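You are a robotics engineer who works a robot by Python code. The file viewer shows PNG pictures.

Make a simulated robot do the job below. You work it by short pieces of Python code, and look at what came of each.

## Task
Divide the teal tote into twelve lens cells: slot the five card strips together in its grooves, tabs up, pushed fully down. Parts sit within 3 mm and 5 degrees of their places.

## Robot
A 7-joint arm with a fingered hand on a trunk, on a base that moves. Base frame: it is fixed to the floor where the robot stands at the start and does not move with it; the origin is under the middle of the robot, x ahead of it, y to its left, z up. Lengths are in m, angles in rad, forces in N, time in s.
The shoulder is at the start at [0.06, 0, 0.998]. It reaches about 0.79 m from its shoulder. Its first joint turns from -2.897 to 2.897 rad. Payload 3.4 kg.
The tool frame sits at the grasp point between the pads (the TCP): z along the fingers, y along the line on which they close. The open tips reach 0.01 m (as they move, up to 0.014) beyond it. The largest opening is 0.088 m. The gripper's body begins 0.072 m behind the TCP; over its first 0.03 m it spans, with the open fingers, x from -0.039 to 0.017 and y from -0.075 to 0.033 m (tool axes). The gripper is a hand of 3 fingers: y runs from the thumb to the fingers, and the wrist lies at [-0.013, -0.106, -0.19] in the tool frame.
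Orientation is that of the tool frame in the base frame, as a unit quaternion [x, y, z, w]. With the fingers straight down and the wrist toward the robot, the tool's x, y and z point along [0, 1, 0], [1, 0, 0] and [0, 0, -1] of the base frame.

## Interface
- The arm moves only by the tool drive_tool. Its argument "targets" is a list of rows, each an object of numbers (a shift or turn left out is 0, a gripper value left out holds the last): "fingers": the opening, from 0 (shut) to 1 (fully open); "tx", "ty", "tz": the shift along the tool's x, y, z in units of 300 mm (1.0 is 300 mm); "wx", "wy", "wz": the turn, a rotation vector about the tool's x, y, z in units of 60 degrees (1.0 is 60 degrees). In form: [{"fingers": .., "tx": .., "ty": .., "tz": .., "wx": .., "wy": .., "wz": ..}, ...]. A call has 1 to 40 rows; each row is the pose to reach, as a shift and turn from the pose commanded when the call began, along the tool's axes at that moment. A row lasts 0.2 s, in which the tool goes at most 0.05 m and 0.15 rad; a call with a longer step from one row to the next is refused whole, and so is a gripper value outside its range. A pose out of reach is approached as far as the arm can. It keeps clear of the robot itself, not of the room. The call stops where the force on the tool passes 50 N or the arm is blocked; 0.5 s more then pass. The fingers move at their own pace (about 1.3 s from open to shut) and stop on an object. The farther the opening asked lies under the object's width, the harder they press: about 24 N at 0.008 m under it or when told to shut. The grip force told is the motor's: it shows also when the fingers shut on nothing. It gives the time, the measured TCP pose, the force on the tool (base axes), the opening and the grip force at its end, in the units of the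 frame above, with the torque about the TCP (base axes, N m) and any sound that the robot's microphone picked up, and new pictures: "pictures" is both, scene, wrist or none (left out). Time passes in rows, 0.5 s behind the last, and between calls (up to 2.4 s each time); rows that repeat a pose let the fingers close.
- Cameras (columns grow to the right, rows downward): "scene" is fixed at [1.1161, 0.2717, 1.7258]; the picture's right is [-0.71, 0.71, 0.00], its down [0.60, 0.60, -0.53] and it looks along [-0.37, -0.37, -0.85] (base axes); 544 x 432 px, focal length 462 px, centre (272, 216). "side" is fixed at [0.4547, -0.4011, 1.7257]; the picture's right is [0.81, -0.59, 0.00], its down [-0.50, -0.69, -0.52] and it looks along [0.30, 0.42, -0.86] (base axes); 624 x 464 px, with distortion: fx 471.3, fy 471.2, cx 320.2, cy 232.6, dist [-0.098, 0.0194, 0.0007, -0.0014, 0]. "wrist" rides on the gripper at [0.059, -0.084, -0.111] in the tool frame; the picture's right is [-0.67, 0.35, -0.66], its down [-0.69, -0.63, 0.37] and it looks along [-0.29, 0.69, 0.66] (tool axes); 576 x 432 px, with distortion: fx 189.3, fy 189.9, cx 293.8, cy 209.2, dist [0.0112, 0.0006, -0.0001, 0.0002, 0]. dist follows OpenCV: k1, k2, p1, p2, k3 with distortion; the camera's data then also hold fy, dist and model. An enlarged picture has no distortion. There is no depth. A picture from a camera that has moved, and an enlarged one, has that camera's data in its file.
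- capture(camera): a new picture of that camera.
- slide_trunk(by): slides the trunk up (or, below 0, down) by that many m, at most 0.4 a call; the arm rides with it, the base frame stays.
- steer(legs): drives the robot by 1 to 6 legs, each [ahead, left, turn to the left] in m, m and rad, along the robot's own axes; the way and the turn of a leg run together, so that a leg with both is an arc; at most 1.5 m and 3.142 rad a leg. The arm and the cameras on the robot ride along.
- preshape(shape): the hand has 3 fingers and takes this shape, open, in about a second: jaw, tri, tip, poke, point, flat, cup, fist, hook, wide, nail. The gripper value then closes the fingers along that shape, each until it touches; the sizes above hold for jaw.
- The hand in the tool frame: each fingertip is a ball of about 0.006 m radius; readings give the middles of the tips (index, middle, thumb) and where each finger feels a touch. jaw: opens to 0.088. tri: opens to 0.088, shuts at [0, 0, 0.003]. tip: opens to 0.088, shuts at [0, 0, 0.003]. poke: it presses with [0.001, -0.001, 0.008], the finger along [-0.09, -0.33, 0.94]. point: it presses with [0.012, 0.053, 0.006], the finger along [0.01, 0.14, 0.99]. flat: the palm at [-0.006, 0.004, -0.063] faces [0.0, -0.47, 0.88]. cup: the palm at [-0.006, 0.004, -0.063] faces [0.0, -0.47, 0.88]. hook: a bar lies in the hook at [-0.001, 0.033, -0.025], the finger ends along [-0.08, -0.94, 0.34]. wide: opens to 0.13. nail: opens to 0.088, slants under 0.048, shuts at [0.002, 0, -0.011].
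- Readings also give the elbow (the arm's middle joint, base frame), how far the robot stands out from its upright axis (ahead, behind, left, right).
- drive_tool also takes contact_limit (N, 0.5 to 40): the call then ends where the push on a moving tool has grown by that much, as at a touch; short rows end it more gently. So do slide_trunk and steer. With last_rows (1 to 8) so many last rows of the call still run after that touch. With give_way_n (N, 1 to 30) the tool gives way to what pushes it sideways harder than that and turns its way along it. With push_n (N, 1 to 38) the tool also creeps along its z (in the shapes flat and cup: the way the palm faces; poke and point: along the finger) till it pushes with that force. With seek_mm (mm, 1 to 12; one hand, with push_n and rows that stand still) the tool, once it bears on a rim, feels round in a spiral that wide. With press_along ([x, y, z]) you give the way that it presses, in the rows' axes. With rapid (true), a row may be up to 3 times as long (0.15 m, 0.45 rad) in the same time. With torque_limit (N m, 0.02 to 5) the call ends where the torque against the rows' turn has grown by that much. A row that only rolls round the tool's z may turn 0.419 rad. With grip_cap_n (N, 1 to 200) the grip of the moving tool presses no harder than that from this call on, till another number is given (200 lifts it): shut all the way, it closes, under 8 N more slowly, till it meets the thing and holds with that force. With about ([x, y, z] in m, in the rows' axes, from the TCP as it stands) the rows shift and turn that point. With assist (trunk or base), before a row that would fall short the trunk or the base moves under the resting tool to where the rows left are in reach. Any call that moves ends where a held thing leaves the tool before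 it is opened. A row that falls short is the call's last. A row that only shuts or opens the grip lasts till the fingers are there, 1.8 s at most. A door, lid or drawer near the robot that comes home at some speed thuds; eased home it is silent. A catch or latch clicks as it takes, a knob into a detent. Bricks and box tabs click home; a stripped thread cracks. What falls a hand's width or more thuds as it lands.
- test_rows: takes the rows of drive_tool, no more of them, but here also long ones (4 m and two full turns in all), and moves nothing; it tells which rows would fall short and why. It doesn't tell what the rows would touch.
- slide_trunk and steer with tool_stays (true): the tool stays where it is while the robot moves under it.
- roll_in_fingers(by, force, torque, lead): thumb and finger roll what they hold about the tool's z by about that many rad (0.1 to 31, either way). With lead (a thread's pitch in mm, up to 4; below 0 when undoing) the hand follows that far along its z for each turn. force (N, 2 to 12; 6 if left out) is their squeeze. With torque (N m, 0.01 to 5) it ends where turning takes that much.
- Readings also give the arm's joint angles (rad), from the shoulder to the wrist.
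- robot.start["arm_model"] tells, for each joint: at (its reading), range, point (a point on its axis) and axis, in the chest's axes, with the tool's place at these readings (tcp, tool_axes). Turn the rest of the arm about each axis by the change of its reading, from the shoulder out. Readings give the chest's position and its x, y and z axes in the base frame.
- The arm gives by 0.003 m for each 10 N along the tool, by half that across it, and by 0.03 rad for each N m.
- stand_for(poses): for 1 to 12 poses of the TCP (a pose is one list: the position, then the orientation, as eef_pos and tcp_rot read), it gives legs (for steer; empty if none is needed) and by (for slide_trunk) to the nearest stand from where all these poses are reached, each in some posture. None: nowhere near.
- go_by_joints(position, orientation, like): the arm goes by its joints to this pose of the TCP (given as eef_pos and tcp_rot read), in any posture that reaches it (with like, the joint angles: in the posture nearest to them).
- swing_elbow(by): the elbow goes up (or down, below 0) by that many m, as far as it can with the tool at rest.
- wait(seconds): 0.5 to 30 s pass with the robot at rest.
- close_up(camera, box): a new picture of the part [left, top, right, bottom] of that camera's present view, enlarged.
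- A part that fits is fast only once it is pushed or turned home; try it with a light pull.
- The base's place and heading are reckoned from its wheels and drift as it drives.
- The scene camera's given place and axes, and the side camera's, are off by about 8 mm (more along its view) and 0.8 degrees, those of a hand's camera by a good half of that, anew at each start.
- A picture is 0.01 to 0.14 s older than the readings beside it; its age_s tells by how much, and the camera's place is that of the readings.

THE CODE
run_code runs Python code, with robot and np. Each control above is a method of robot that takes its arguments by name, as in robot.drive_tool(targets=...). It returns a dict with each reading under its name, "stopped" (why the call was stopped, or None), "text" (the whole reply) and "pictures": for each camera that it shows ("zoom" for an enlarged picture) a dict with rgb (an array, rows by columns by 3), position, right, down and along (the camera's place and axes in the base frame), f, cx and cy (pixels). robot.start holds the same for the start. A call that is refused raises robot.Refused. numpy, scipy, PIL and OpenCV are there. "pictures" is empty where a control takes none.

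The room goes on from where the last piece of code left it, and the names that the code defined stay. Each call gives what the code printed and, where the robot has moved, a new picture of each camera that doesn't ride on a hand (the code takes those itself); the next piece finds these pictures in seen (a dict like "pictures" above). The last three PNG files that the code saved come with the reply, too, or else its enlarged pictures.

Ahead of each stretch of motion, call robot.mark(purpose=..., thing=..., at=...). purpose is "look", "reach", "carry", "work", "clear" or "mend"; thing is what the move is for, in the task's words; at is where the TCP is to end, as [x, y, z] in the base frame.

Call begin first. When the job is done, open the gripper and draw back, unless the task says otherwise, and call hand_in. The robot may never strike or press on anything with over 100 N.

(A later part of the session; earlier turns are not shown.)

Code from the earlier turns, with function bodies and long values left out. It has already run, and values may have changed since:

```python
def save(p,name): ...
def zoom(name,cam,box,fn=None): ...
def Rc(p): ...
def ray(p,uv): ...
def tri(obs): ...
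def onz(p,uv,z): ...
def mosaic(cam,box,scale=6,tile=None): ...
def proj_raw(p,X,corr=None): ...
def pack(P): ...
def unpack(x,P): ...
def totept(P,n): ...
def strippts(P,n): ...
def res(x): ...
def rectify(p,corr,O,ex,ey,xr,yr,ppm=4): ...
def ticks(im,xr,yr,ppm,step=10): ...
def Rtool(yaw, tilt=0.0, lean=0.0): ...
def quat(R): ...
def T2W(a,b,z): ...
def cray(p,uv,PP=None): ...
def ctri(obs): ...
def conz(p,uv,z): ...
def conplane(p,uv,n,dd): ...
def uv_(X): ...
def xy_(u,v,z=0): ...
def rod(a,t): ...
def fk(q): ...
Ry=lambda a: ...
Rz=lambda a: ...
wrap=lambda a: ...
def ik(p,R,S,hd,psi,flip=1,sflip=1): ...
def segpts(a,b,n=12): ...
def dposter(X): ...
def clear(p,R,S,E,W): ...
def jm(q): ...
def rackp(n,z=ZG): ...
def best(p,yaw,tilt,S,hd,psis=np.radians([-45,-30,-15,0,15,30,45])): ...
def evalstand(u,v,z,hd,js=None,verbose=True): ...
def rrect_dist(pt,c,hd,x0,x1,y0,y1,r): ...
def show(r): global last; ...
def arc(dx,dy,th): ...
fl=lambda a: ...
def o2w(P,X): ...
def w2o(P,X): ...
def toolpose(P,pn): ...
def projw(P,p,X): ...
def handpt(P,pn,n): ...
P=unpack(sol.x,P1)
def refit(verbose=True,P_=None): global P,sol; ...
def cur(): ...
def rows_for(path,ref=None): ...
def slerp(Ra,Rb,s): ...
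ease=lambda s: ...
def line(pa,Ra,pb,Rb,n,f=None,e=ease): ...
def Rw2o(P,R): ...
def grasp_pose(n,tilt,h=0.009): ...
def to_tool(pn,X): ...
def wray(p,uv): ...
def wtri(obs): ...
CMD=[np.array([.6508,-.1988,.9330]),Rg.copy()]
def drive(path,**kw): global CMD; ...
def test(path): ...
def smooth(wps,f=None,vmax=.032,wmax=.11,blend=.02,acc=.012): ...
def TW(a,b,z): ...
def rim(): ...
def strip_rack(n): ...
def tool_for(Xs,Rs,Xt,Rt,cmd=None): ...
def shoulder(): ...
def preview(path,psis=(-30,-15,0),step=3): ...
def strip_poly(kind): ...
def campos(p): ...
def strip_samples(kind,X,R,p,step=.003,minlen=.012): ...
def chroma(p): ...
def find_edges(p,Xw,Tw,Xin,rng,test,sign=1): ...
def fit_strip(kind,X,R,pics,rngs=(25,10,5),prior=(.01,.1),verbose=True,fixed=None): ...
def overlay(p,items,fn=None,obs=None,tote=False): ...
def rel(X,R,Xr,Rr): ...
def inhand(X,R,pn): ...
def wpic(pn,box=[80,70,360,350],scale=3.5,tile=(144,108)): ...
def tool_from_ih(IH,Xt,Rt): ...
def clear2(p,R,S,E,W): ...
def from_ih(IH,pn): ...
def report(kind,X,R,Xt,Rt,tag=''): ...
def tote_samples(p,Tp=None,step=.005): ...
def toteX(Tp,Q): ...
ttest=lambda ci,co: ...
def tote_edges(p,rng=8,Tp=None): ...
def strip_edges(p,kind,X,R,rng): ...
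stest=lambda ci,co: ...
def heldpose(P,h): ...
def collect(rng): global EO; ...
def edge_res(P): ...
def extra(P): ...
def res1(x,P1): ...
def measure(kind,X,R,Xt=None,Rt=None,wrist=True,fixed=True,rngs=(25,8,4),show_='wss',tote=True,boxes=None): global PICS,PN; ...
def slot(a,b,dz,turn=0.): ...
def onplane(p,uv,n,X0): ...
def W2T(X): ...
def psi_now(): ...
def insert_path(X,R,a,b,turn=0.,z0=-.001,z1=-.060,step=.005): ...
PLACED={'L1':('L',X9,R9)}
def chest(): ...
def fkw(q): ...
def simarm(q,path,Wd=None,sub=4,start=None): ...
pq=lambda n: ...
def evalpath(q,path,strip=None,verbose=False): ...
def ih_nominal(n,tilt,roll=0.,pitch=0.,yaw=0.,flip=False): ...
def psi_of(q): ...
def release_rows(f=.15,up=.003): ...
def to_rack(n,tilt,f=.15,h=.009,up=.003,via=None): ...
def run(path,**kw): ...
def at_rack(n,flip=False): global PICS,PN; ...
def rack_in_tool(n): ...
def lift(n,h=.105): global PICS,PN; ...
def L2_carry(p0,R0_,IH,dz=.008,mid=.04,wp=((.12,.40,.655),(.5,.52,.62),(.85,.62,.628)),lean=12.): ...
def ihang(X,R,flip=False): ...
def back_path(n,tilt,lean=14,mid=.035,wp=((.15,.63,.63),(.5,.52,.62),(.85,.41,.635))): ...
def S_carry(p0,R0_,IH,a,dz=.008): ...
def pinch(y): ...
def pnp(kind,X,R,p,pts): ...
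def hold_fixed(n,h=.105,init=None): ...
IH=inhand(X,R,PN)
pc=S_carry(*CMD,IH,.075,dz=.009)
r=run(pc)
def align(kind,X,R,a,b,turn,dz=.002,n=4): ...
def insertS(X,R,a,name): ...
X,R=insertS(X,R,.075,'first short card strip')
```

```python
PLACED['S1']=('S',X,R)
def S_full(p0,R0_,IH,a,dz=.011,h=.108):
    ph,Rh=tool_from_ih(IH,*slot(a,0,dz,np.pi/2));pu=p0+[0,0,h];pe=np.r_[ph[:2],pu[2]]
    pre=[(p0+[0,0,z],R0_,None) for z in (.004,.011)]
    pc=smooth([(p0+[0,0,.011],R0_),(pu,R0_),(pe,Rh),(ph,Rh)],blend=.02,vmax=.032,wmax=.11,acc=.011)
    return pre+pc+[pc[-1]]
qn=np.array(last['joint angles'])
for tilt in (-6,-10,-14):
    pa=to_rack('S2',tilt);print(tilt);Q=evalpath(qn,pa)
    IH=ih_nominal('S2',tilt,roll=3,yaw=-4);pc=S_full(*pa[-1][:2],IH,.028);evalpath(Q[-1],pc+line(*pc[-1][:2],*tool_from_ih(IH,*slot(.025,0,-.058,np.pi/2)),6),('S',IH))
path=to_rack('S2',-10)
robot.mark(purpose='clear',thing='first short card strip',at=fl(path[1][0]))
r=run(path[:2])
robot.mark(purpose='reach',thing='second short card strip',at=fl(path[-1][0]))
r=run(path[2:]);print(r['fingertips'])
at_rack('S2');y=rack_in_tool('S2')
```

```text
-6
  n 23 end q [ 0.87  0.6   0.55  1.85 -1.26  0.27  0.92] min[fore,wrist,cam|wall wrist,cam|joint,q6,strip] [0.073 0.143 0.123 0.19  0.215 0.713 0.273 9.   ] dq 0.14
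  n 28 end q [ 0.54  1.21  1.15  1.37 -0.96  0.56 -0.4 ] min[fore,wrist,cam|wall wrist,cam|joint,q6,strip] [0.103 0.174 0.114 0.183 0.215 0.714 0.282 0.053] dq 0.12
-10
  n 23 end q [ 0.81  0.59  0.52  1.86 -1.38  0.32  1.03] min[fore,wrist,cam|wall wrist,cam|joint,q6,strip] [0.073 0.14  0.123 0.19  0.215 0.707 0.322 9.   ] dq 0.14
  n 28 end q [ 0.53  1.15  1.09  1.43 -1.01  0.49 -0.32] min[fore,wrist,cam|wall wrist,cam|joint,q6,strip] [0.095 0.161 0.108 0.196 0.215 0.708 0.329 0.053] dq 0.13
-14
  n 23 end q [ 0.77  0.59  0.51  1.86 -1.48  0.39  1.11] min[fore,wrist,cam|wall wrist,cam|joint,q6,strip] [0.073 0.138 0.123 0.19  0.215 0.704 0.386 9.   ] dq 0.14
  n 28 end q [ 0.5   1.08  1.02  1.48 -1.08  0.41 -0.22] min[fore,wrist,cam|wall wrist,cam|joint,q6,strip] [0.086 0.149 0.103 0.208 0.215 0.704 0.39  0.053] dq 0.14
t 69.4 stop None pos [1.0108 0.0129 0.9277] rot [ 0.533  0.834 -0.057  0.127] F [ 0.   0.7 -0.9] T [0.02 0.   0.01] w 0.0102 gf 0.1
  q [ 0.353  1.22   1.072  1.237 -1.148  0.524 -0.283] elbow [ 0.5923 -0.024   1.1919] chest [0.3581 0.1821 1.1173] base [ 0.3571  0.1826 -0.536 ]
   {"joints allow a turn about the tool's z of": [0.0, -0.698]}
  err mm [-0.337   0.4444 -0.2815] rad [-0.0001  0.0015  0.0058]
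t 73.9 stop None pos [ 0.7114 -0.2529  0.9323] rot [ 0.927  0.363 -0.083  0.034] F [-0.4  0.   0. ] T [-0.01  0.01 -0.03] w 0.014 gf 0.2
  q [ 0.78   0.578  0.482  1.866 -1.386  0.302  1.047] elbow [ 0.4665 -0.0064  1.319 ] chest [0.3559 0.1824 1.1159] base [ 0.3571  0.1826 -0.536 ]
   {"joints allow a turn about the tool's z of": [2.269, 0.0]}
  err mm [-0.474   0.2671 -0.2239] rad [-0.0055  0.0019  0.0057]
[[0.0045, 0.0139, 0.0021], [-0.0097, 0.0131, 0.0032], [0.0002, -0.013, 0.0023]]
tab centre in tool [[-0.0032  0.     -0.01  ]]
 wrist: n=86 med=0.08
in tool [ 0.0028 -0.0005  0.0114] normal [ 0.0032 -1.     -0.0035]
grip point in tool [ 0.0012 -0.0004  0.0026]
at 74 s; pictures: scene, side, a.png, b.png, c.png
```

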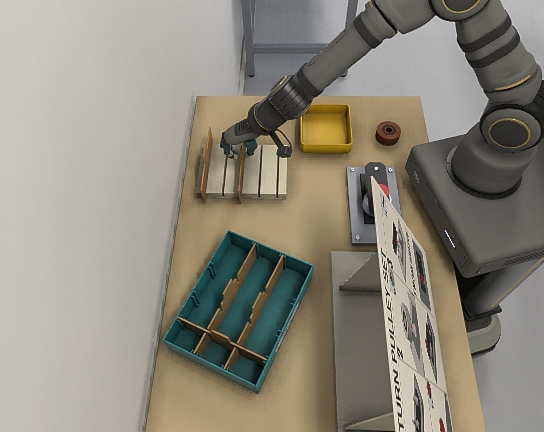

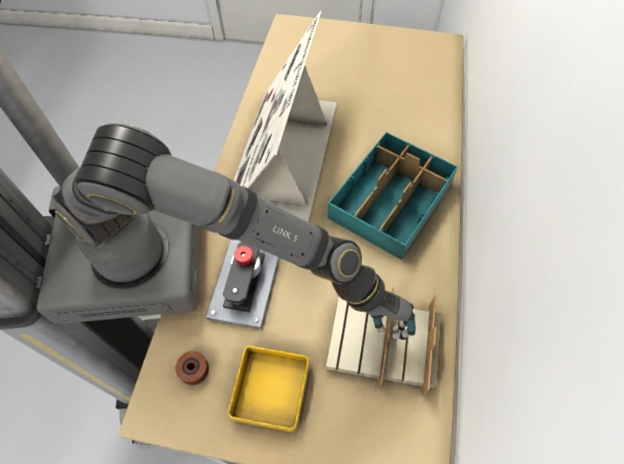

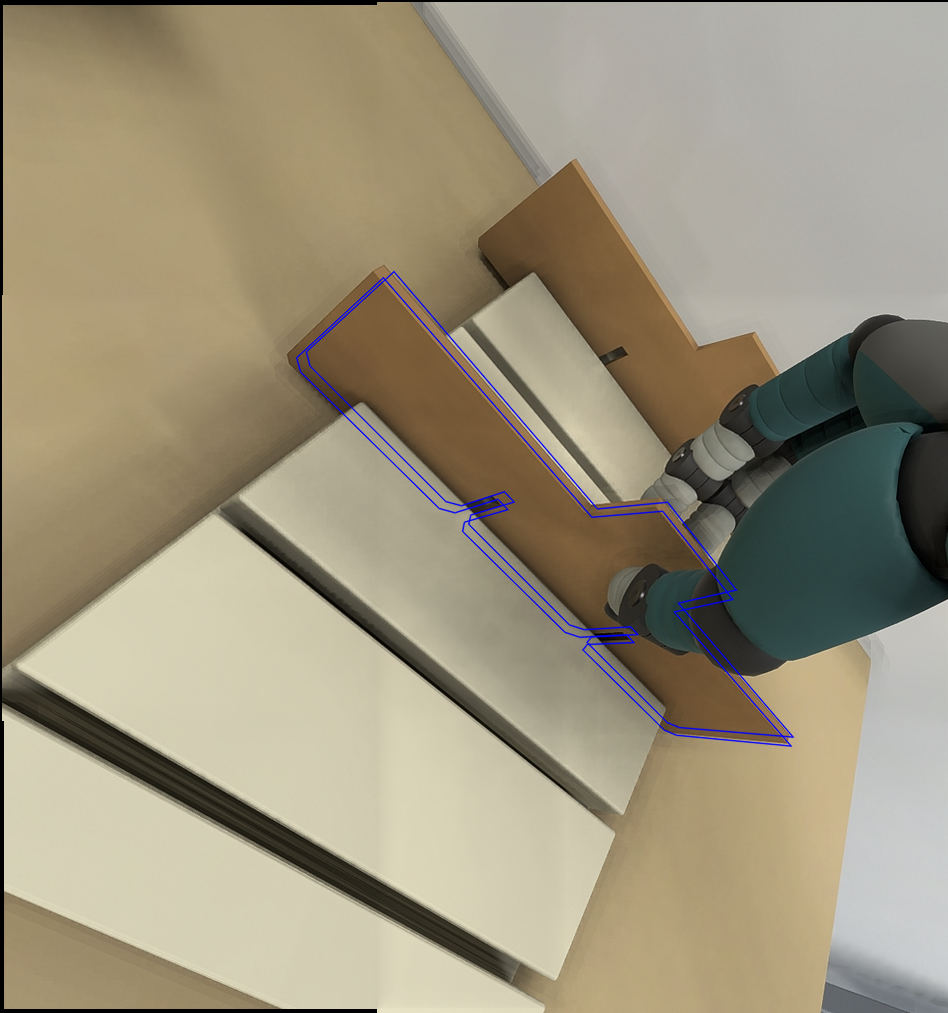

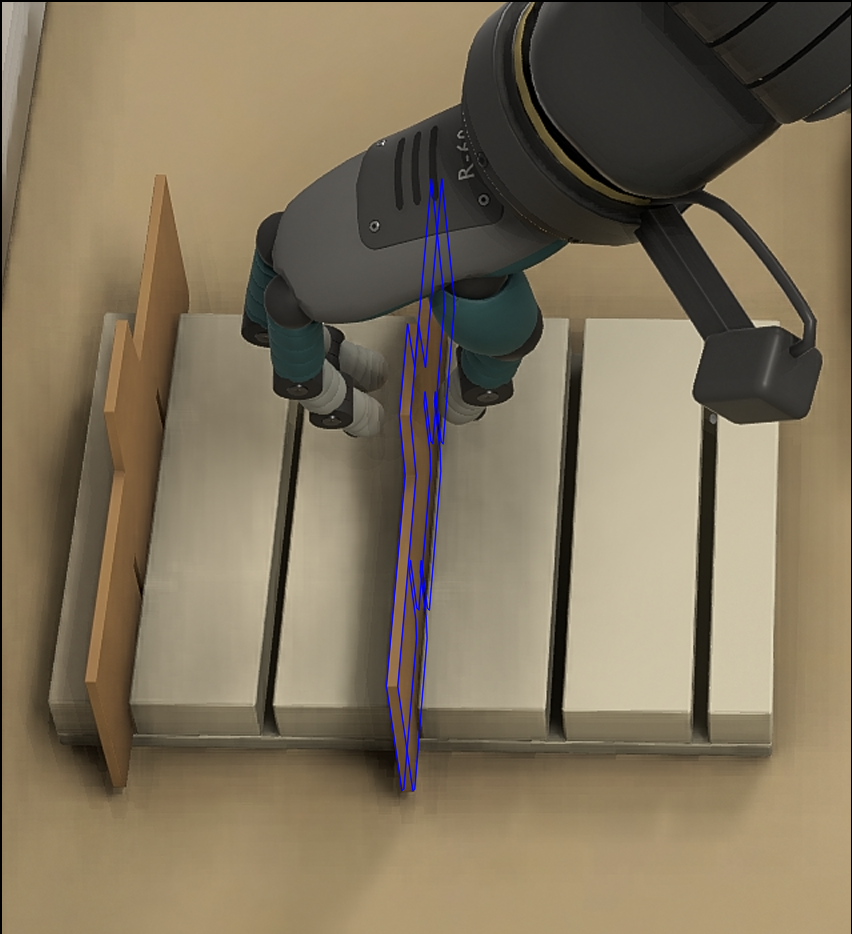

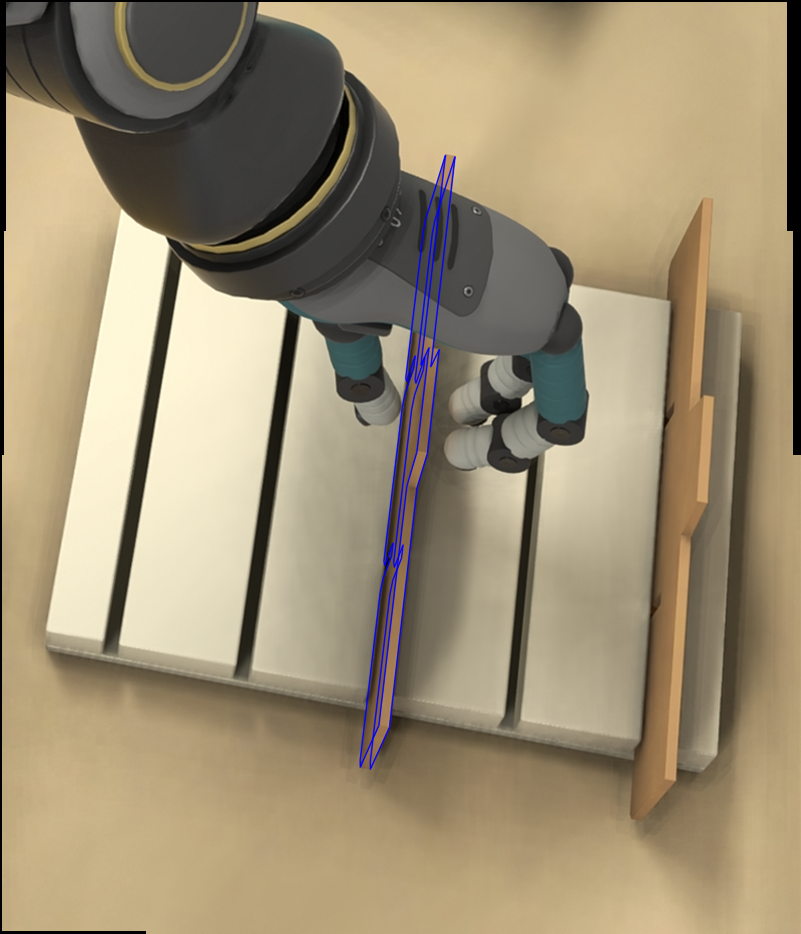

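```python
pinch(y)
IH=ih_nominal('S2',-10,roll=4,yaw=-4,pitch=-1);pc=S_full(*CMD,IH,.028,dz=.011)
robot.mark(purpose='carry',thing='second short card strip',at=fl(pc[-1][0]))
r=run(pc);print(r['fingertips'])
X,R=measure('S',*slot(.028,0,.011,np.pi/2),rngs=(40,20,8,4));report('S',X,R,*slot(.025,0,0,np.pi/2));ihang(X,R)
```

```text
t 75.6 stop None pos [ 0.711  -0.2531  0.9319] rot [ 0.928  0.363 -0.082  0.034] F [0.5 0.  0.2] T [-0.06 -0.02  0.03] w 0.0048 gf 23.9
  q [ 0.778  0.581  0.48   1.862 -1.388  0.302  1.047] elbow [ 0.4682 -0.0087  1.317 ] chest [0.356  0.1823 1.1159] base [ 0.3571  0.1826 -0.536 ]
   {'mean force': [0.35, -0.21, -0.1], 'touch': [[0.0055, 0.0019, 0.0022], [-0.0086, 0.0028, 0.0023], [0.0004, -0.0001, 0.001]], "joints allow a turn about the tool's z of": [2.269, 0.0]}
  err mm [-1.1114  0.3266 -0.6239] rad [-0.0047 -0.0001  0.0051]
[[0.0047, 0.0053, 0.0021], [-0.009, 0.0057, 0.0023], [0.001, -0.0043, 0.0004]]
t 80.3 stop None pos [ 0.9689 -0.0008  0.9964] rot [ 0.55   0.829 -0.025  0.1  ] F [-0.3  0.2 -0.5] T [0.04 0.   0.01] w 0.0048 gf 24.2
  q [ 0.562  1.038  1.178  1.414 -0.913  0.585 -0.363] elbow [ 0.5439 -0.0392  1.2409] chest [0.3559 0.1825 1.1152] base [ 0.3571  0.1826 -0.536 ]
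   {'touch': [[0.0051, 0.0032, 0.0016], [-0.0094, 0.0025, 0.0026], [0.0008, -0.0002, 0.001]], "joints allow a turn about the tool's z of": [2.269, -0.873]}
  err mm [ 0.6897  0.7991 -1.0557] rad [-0.0003  0.      0.0045]
[[0.0053, 0.0062, 0.0014], [-0.009, 0.0057, 0.0023], [0.001, -0.0043, 0.0004]]
s:wrist 128/0.20 s:scene 116/0.08 s:side 100/0.22 t:wrist 66/0.06 t:scene 148/0.15 t:side 134/0.16
tote moved [ 0.01 -0.01 -0.01] pose err [ 0.0004 -0.0006 -0.0006  0.002   0.0049  0.001 ]
in hand [-0.0006 -0.0003  0.0091] [7.41 9.47 1.76]
 [-0.95 -5.05 12.35  3.43  1.49  1.86] bottom ends [-2.3 -4.8 14.7] [-2.5  1.1 10.2]
normal in tool: yaw 1.15 roll 7.52
at 80 s; pictures: scene, side, a.png, b.png, c.png
```

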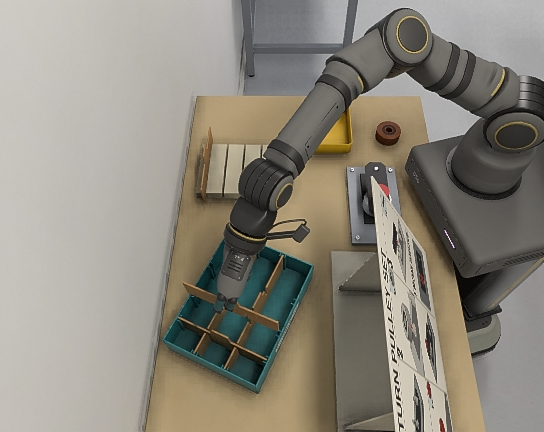

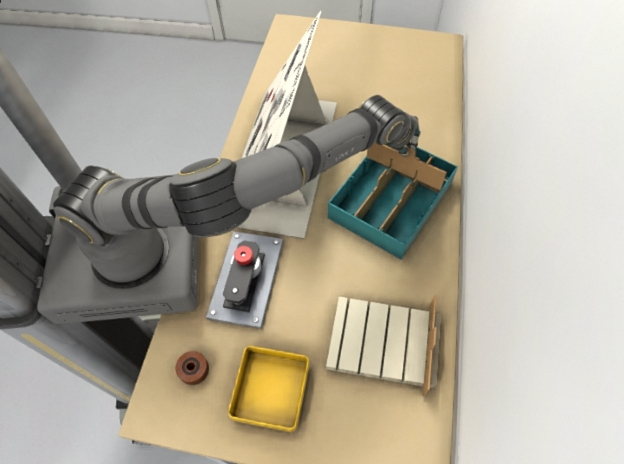

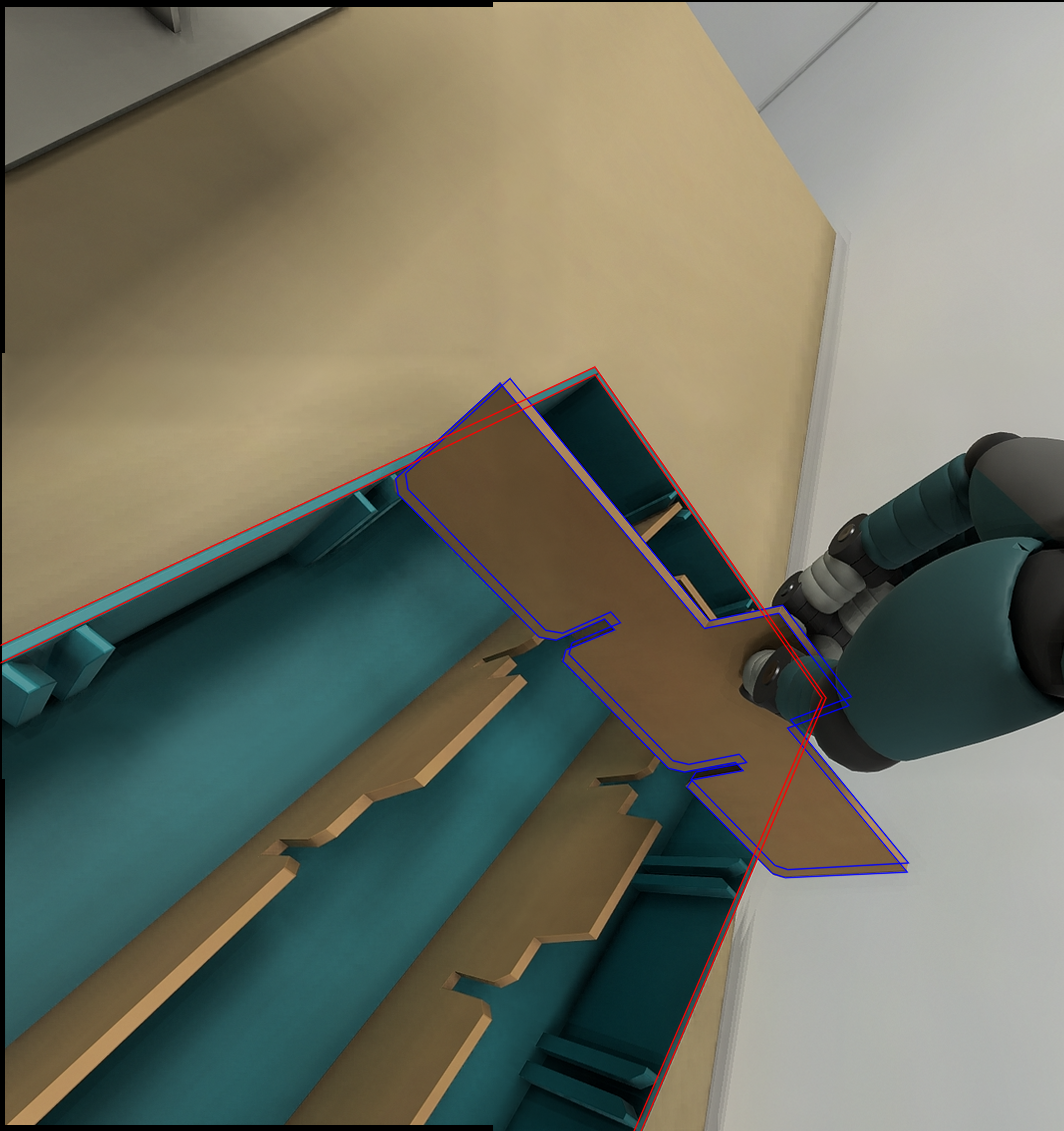

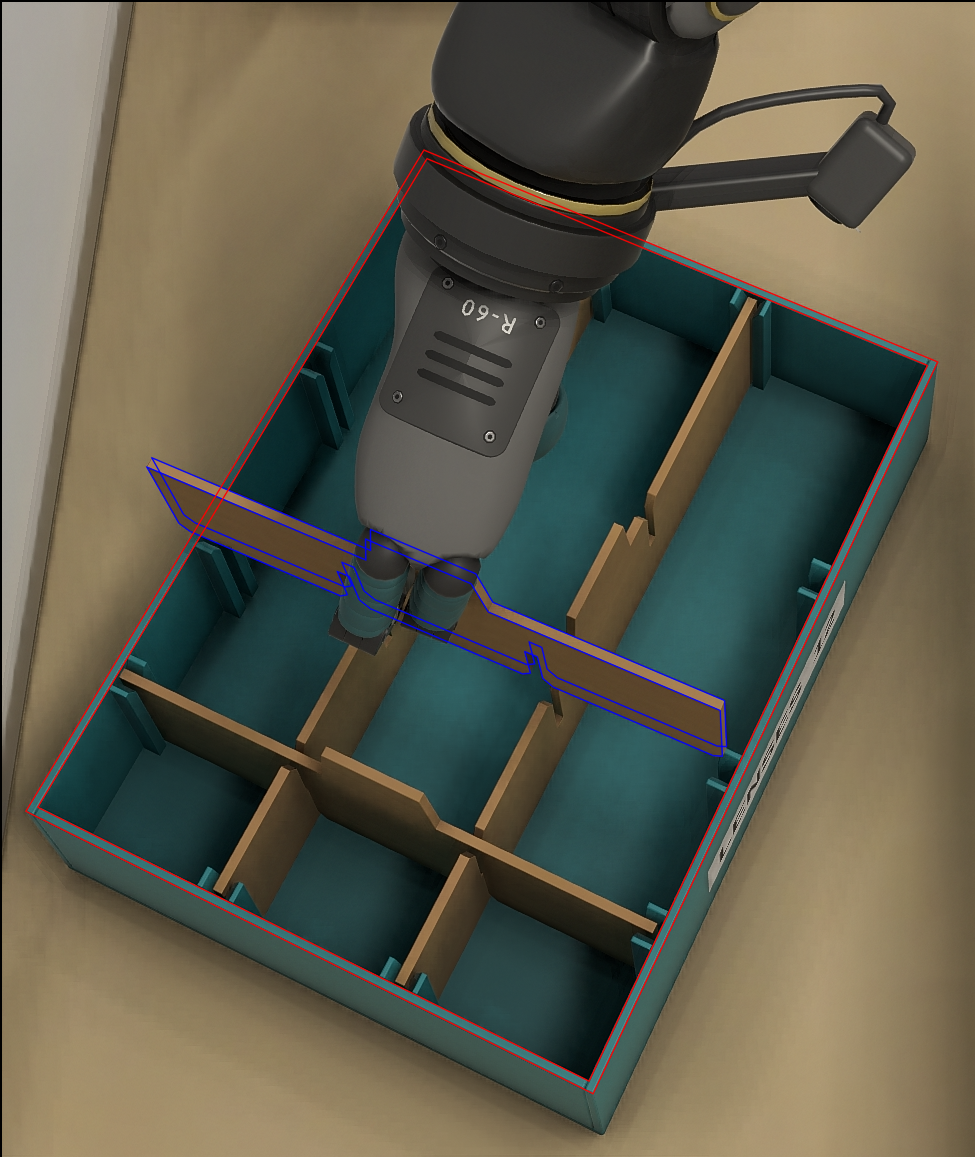

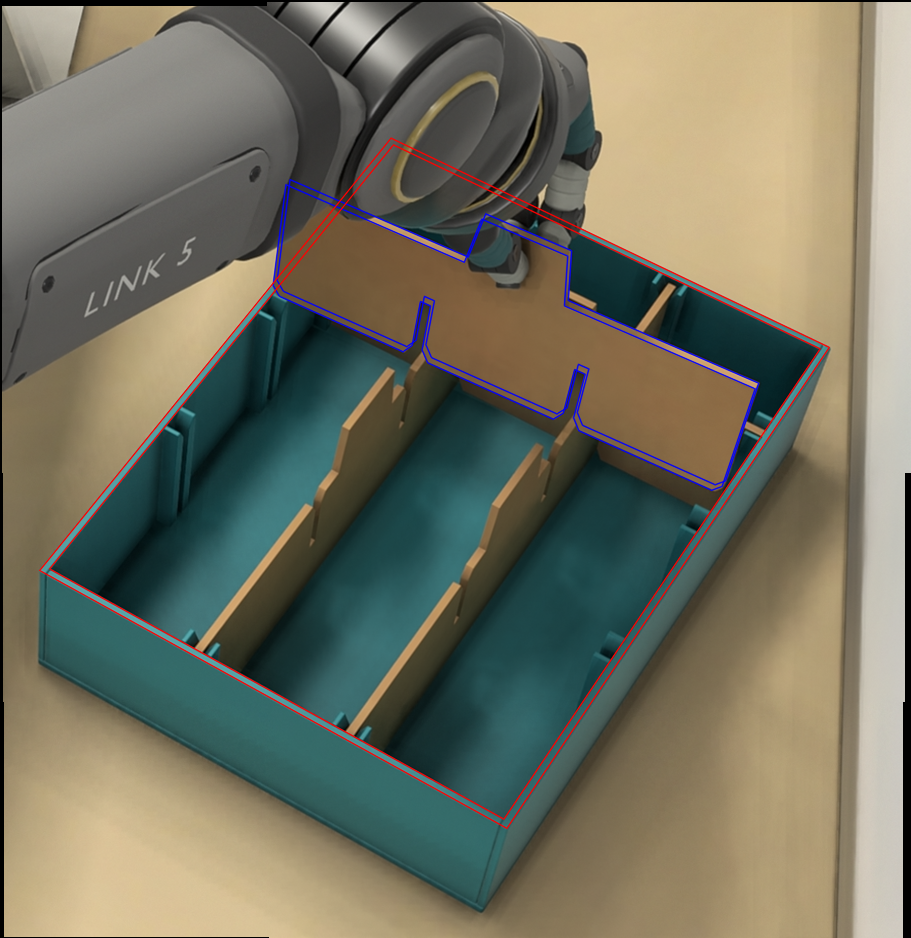

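```python
X,R=align('S',X,R,.025,0,np.pi/2)
```

```text
n 9 end q [ 0.56  1.1   1.04  1.51 -0.99  0.34 -0.27] min[fore,wrist,cam|wall wrist,cam|joint,q6,strip] [0.094 0.151 0.123 0.201 0.242 0.955 0.339 9.   ] dq 0.05
t 81.6 stop None pos [ 0.9637 -0.0034  0.9864] rot [0.567 0.817 0.003 0.106] F [0.4 0.1 0.1] T [-0.02  0.02  0.02] w 0.0048 gf 23.1
  q [ 0.62   1.047  1.182  1.494 -0.951  0.489 -0.295] elbow [ 0.5311 -0.0469  1.2313] chest [0.3559 0.1825 1.1148] base [ 0.3571  0.1826 -0.536 ]
   {'touch': [[0.0043, 0.0027, 0.0019], [-0.0089, 0.0018, 0.0008], [0.0002, 0.0003, 0.001]], "joints allow a turn about the tool's z of": [0.349, -1.047]}
  err mm [ 1.0192 -0.6773 -0.663 ] rad [-0.0017  0.0041  0.0015]
[[0.005, 0.0054, 0.0018], [-0.009, 0.0057, 0.0023], [0.001, -0.0043, 0.0004]]
s:wrist 121/0.14 s:scene 123/0.16 s:side 86/0.18 t:wrist 65/0.15 t:scene 152/0.13 t:side 123/0.15
tote moved [-0.01  0.02  0.01] pose err [ 0.0012 -0.0015  0.0001  0.0007  0.001   0.0009]
in hand [ 0.0018 -0.0007  0.0098] [7.53 8.35 2.96]
 [-0.46  0.2   1.88  0.08  1.18 -1.48] bottom ends [-1.5  2.6  3.7] [-1.6 -2.   0.1]
normal in tool: yaw 2.41 roll 7.72
at 82 s; pictures: scene, side, a.png, b.png, c.png
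```

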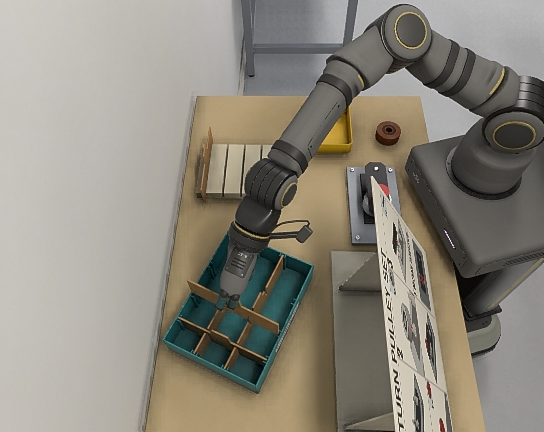

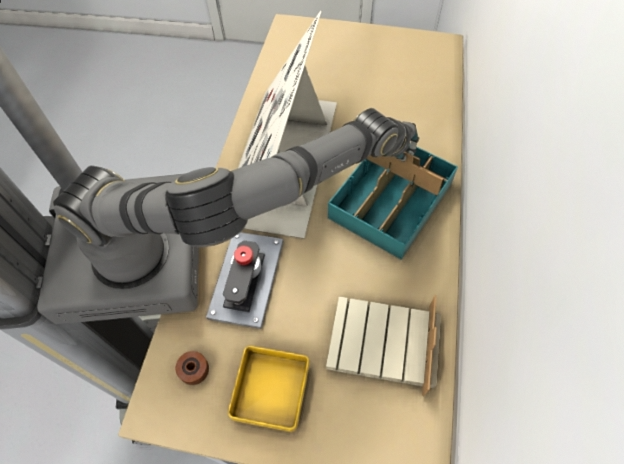

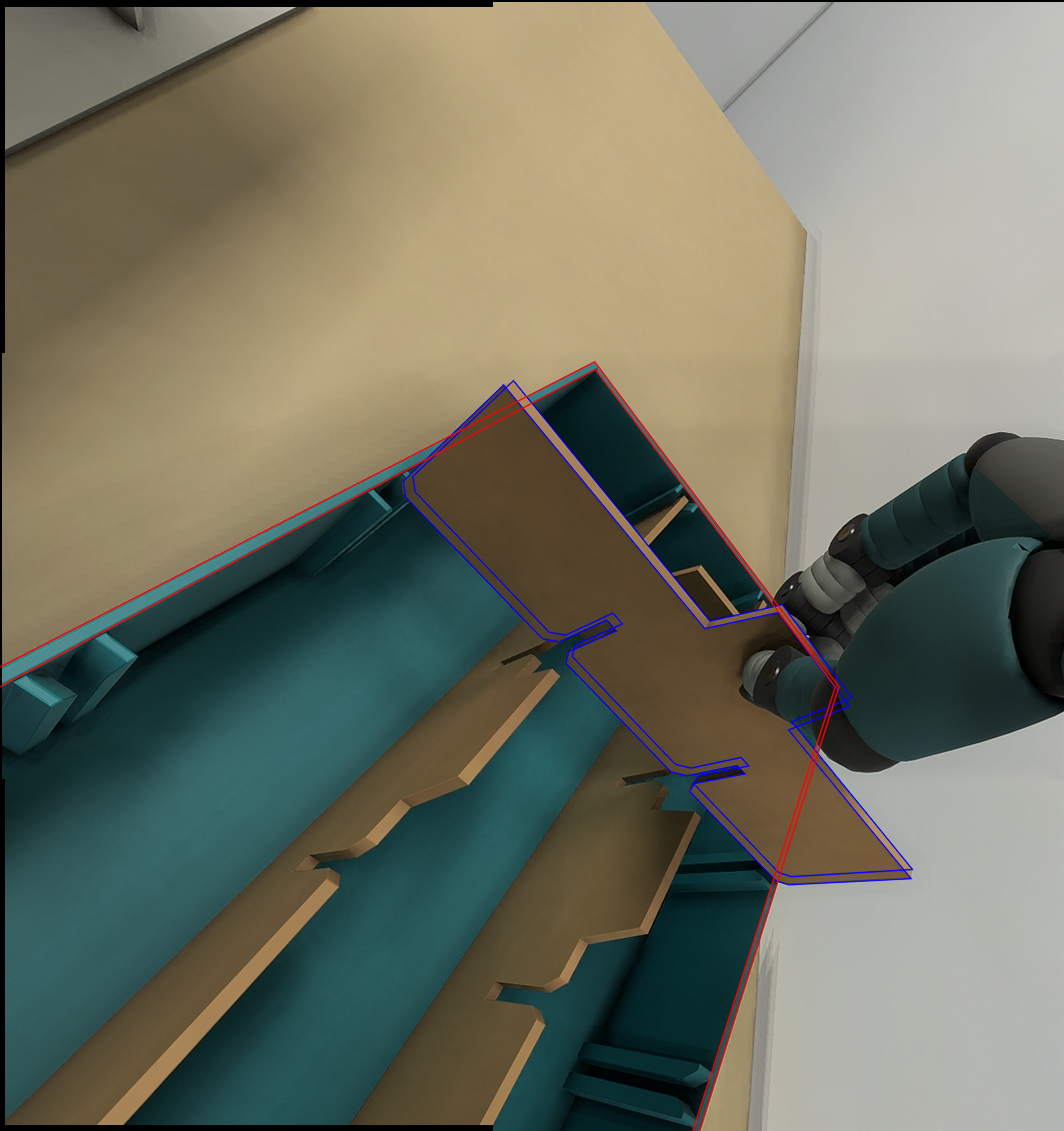

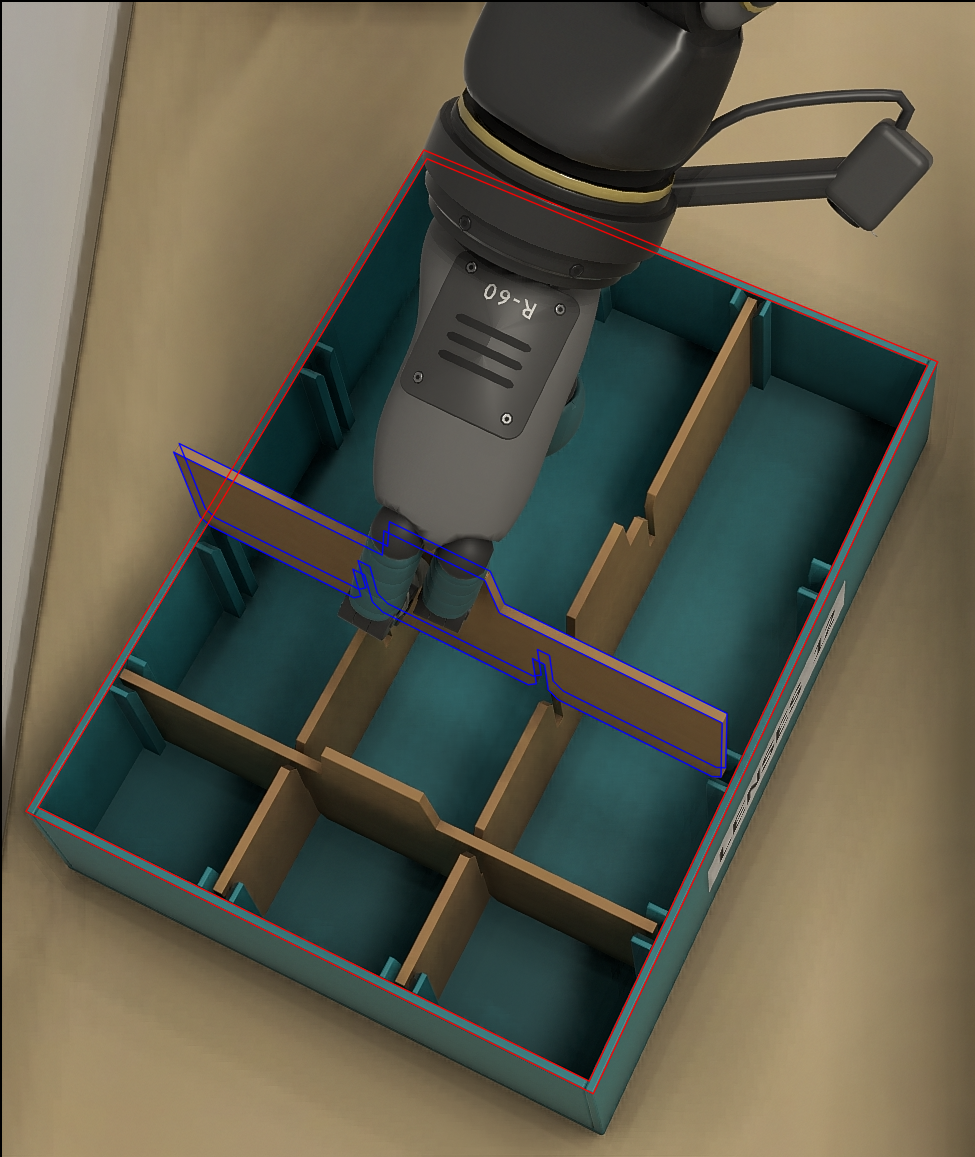

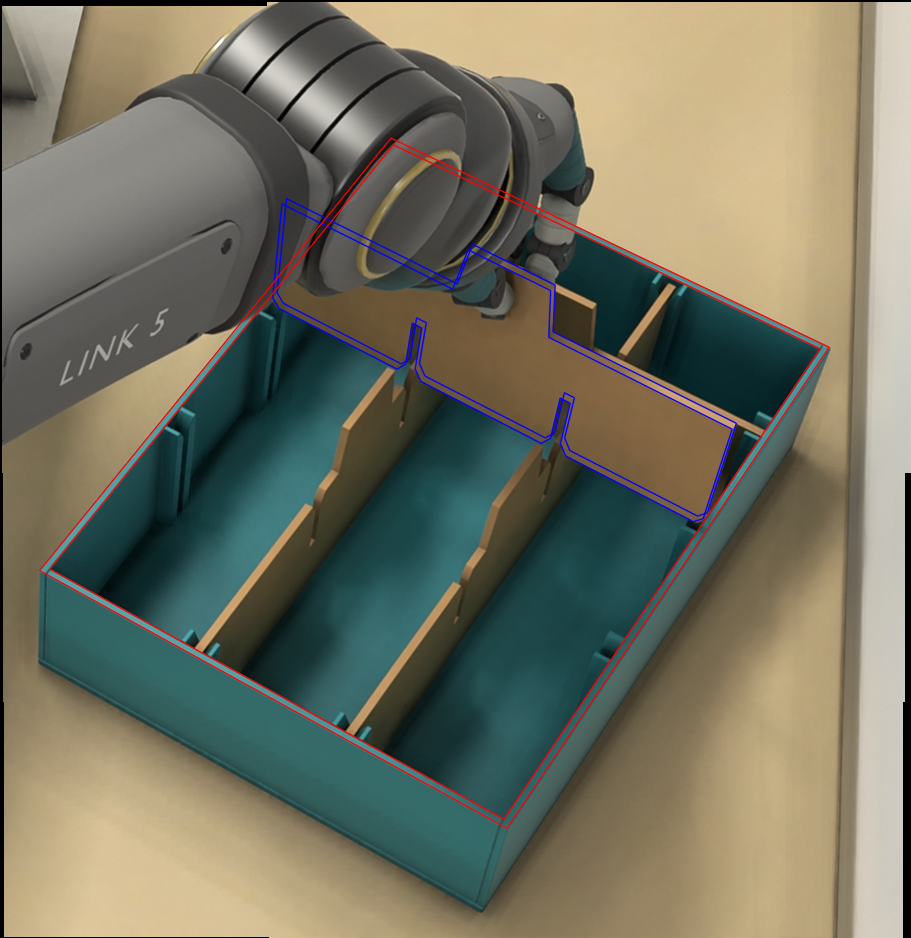

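```python
def insertS(X,R,a,name):
    path=[tool_for(X,R,*slot(a,0,z,np.pi/2))+(None,) for z in (.0015,-.001,-.004)]+insert_path(X,R,a,0,np.pi/2,z0=-.008)
    robot.mark(purpose='work',thing=name+' into the grooves and notches',at=fl(path[-1][0]))
    z0=CMD[0][2];zs=(X-slot(a,0,0,np.pi/2)[0])[2]
    r=run(path,contact_limit=9)
    dz=max(-.056,zs+r['eef_pos'][2]-z0)
    X,R=measure('S',*slot(a,0,dz,np.pi/2),rngs=(15,6,4));report('S',X,R,*slot(a,0,0,np.pi/2));return X,R
X,R=insertS(X,R,.025,'second short card strip')
```

```text
t 84.9 stop None pos [ 0.9617 -0.0003  0.9277] rot [0.556 0.825 0.013 0.1  ] F [ 0.4 -0.3  7.7] T [ 0.02 -0.03 -0.02] w 0.0047 gf 23.7
  q [ 0.592  1.157  1.101  1.491 -0.977  0.393 -0.347] elbow [ 0.5409 -0.0586  1.2079] chest [0.3565 0.1831 1.1146] base [ 0.3571  0.1826 -0.536 ]
   {'touch': [[0.0046, 0.0039, 0.0015], [-0.0098, 0.0015, 0.0008], [0.0, -0.002, 0.0012]], "joints allow a turn about the tool's z of": [0.175, -1.047]}
  err mm [-1.0411  2.2243  2.4644] rad [-0.0009 -0.0013  0.0049]
s:wrist 69/0.08 s:scene 51/0.06 s:side 63/0.12 t:wrist 74/0.07 t:scene 149/0.09 t:side 131/0.17
tote moved [-0.48  1.49  0.14] pose err [ 0.0021 -0.0011 -0.0001  0.0012  0.0018 -0.0002]
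in hand [-0.0004 -0.0011  0.0087] [7.27 8.29 3.01]
 [ -0.21   0.51 -55.74  -0.54   0.05  -0.05] bottom ends [ -0.3   0.1 -55.7] [ -0.3  -0.1 -55.8]
at 85 s; pictures: scene, side, a.png, b.png, c.png
```

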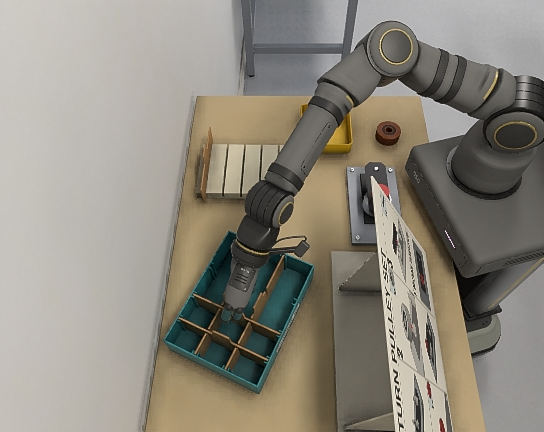

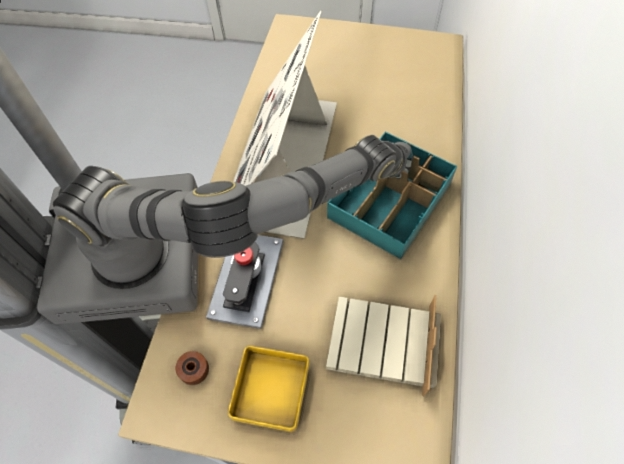

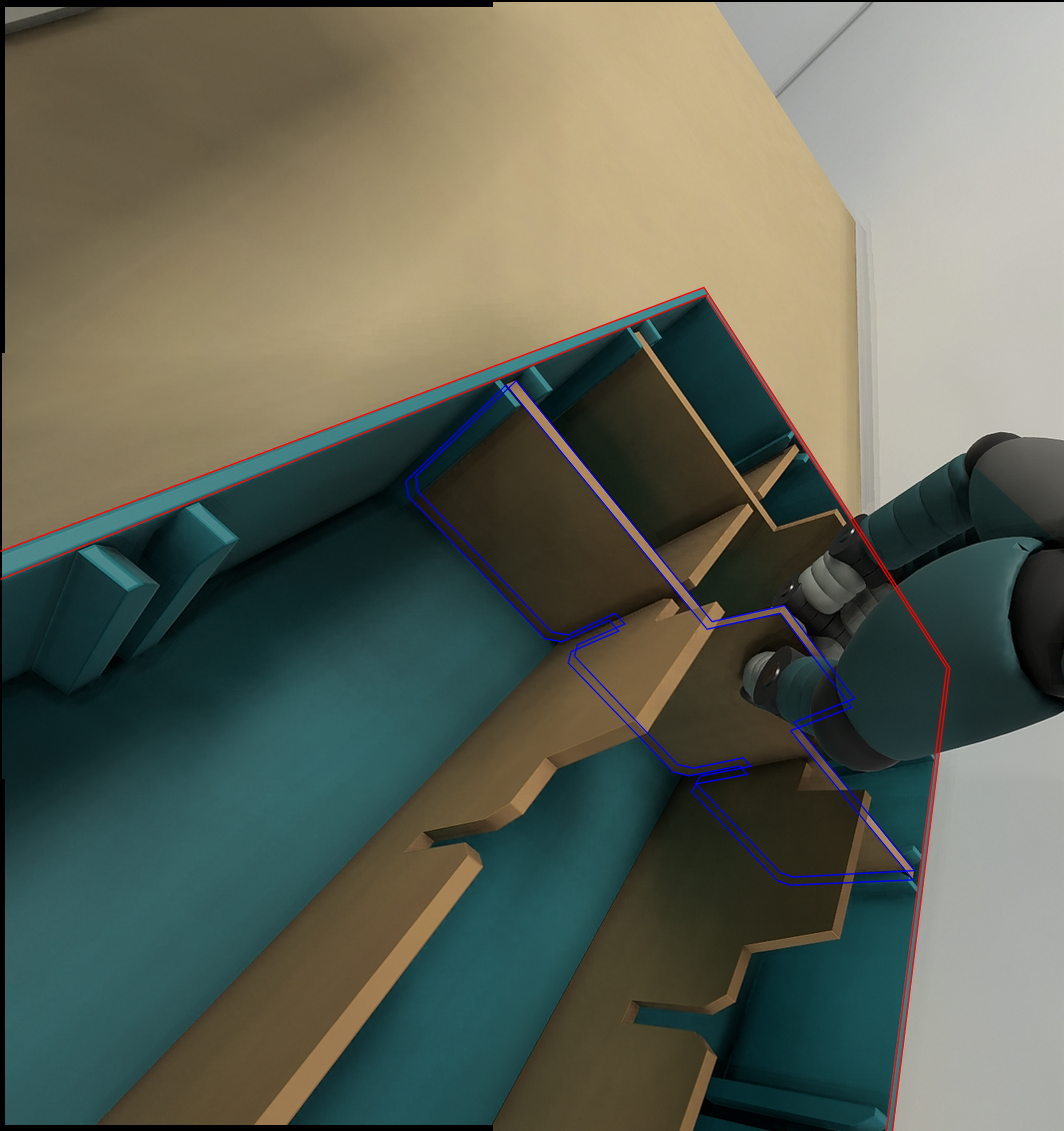

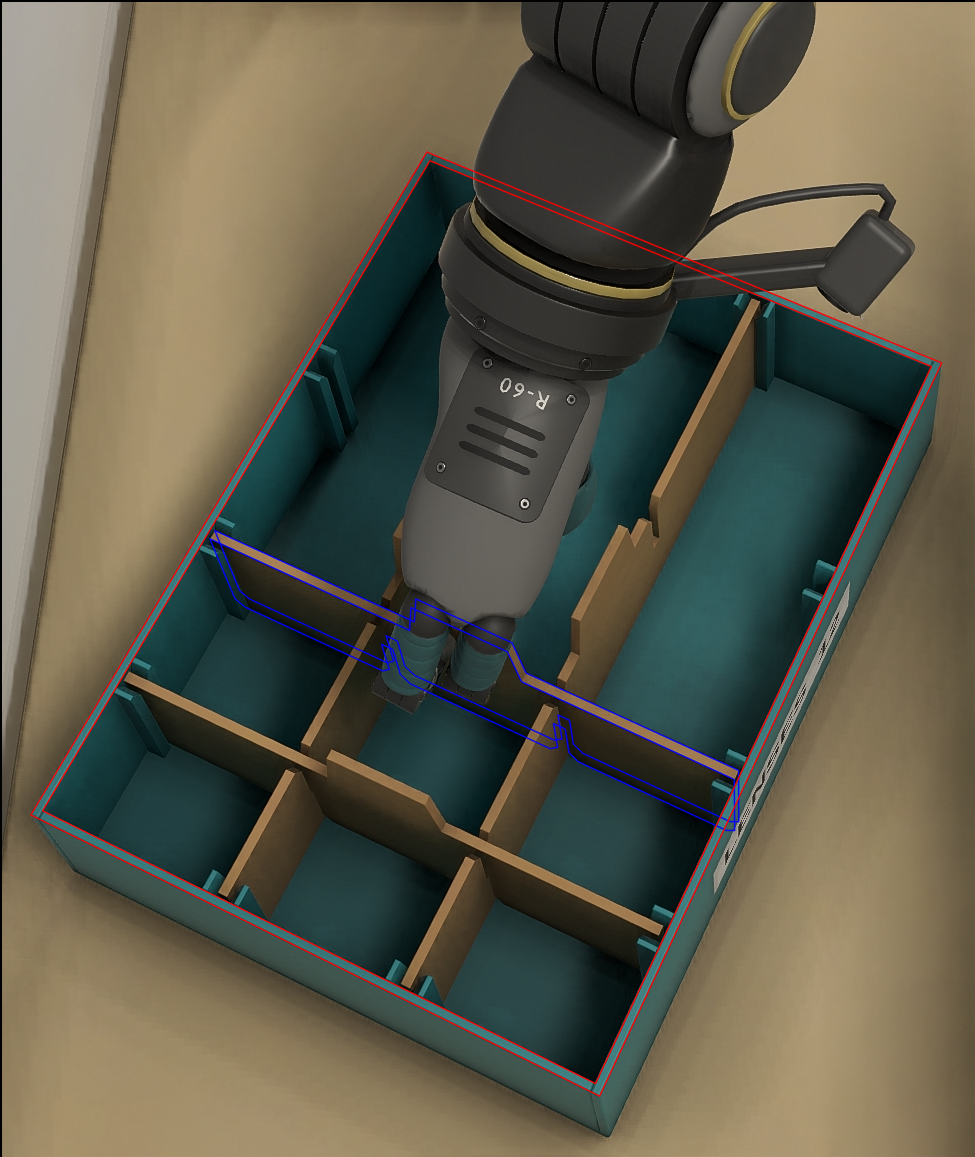

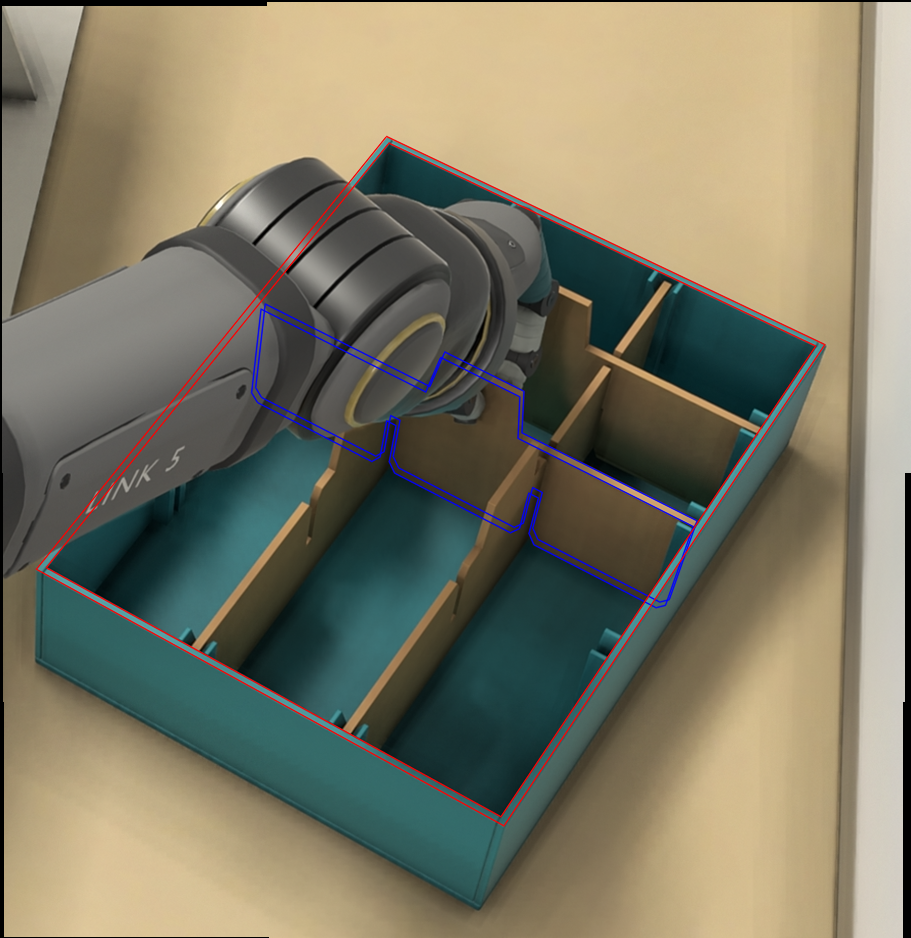

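```python
PLACED['S2']=('S',X,R)
qn=np.array(last['joint angles'])
pg,Rg=grasp_pose('S3',-8);print('grasp uv',uv_(o2w(P,pg)[0]),'knuckle v',uv_(o2w(P,pg+Rg@[-.009,.046,-.025])[0]))
for tilt in (-4,-8,-12):
    pa=to_rack('S3',tilt,f=.14);print(tilt);Q=evalpath(qn,pa)
    print('  max knuckle v',max(uv_(o2w(P,p+R_@[-.009,.046,-.025])[0])[1] for p,R_,_ in pa))
    IH=ih_nominal('S3',tilt,roll=5,yaw=-3);pc=S_full(*pa[-1][:2],IH,-.043);evalpath(Q[-1],pc+line(*pc[-1][:2],*tool_from_ih(IH,*slot(-.04,0,-.058,np.pi/2)),6),('S',IH))
```

```text
grasp uv [0.3347 0.7612 0.9338] knuckle v [0.3278 0.8071 0.9598]
-4
  n 22 end q [ 0.79  0.87  0.58  1.41 -0.95  0.42  0.52] min[fore,wrist,cam|wall wrist,cam|joint,q6,strip] [0.1   0.157 0.126 0.16  0.136 0.903 0.391 9.   ] dq 0.09
  max knuckle v 0.8070044465115156
  n 28 end q [ 0.79  1.11  1.15  1.65 -0.82  0.45 -0.49] min[fore,wrist,cam|wall wrist,cam|joint,q6,strip] [0.122 0.148 0.095 0.16  0.136 0.917 0.428 0.048] dq 0.08
-8
  n 22 end q [ 0.72  0.84  0.52  1.42 -1.02  0.43  0.59] min[fore,wrist,cam|wall wrist,cam|joint,q6,strip] [0.1   0.157 0.126 0.159 0.135 0.903 0.391 9.   ] dq 0.09
  max knuckle v 0.8070684484189004
  n 28 end q [ 0.77  1.03  1.09  1.7  -0.87  0.36 -0.43] min[fore,wrist,cam|wall wrist,cam|joint,q6,strip] [0.111 0.135 0.089 0.159 0.135 0.861 0.356 0.048] dq 0.08
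-12
  n 22 end q [ 0.66  0.83  0.46  1.43 -1.1   0.45  0.67] min[fore,wrist,cam|wall wrist,cam|joint,q6,strip] [0.1   0.157 0.126 0.159 0.135 0.903 0.391 9.   ] dq 0.1
  max knuckle v 0.8071330250072494
  n 28 end q [ 0.72  0.94  1.02  1.75 -0.92  0.26 -0.34] min[fore,wrist,cam|wall wrist,cam|joint,q6,strip] [0.099 0.122 0.083 0.159 0.135 0.808 0.258 0.048] dq 0.08
at 85 s; pictures: none, as the robot has not moved
```

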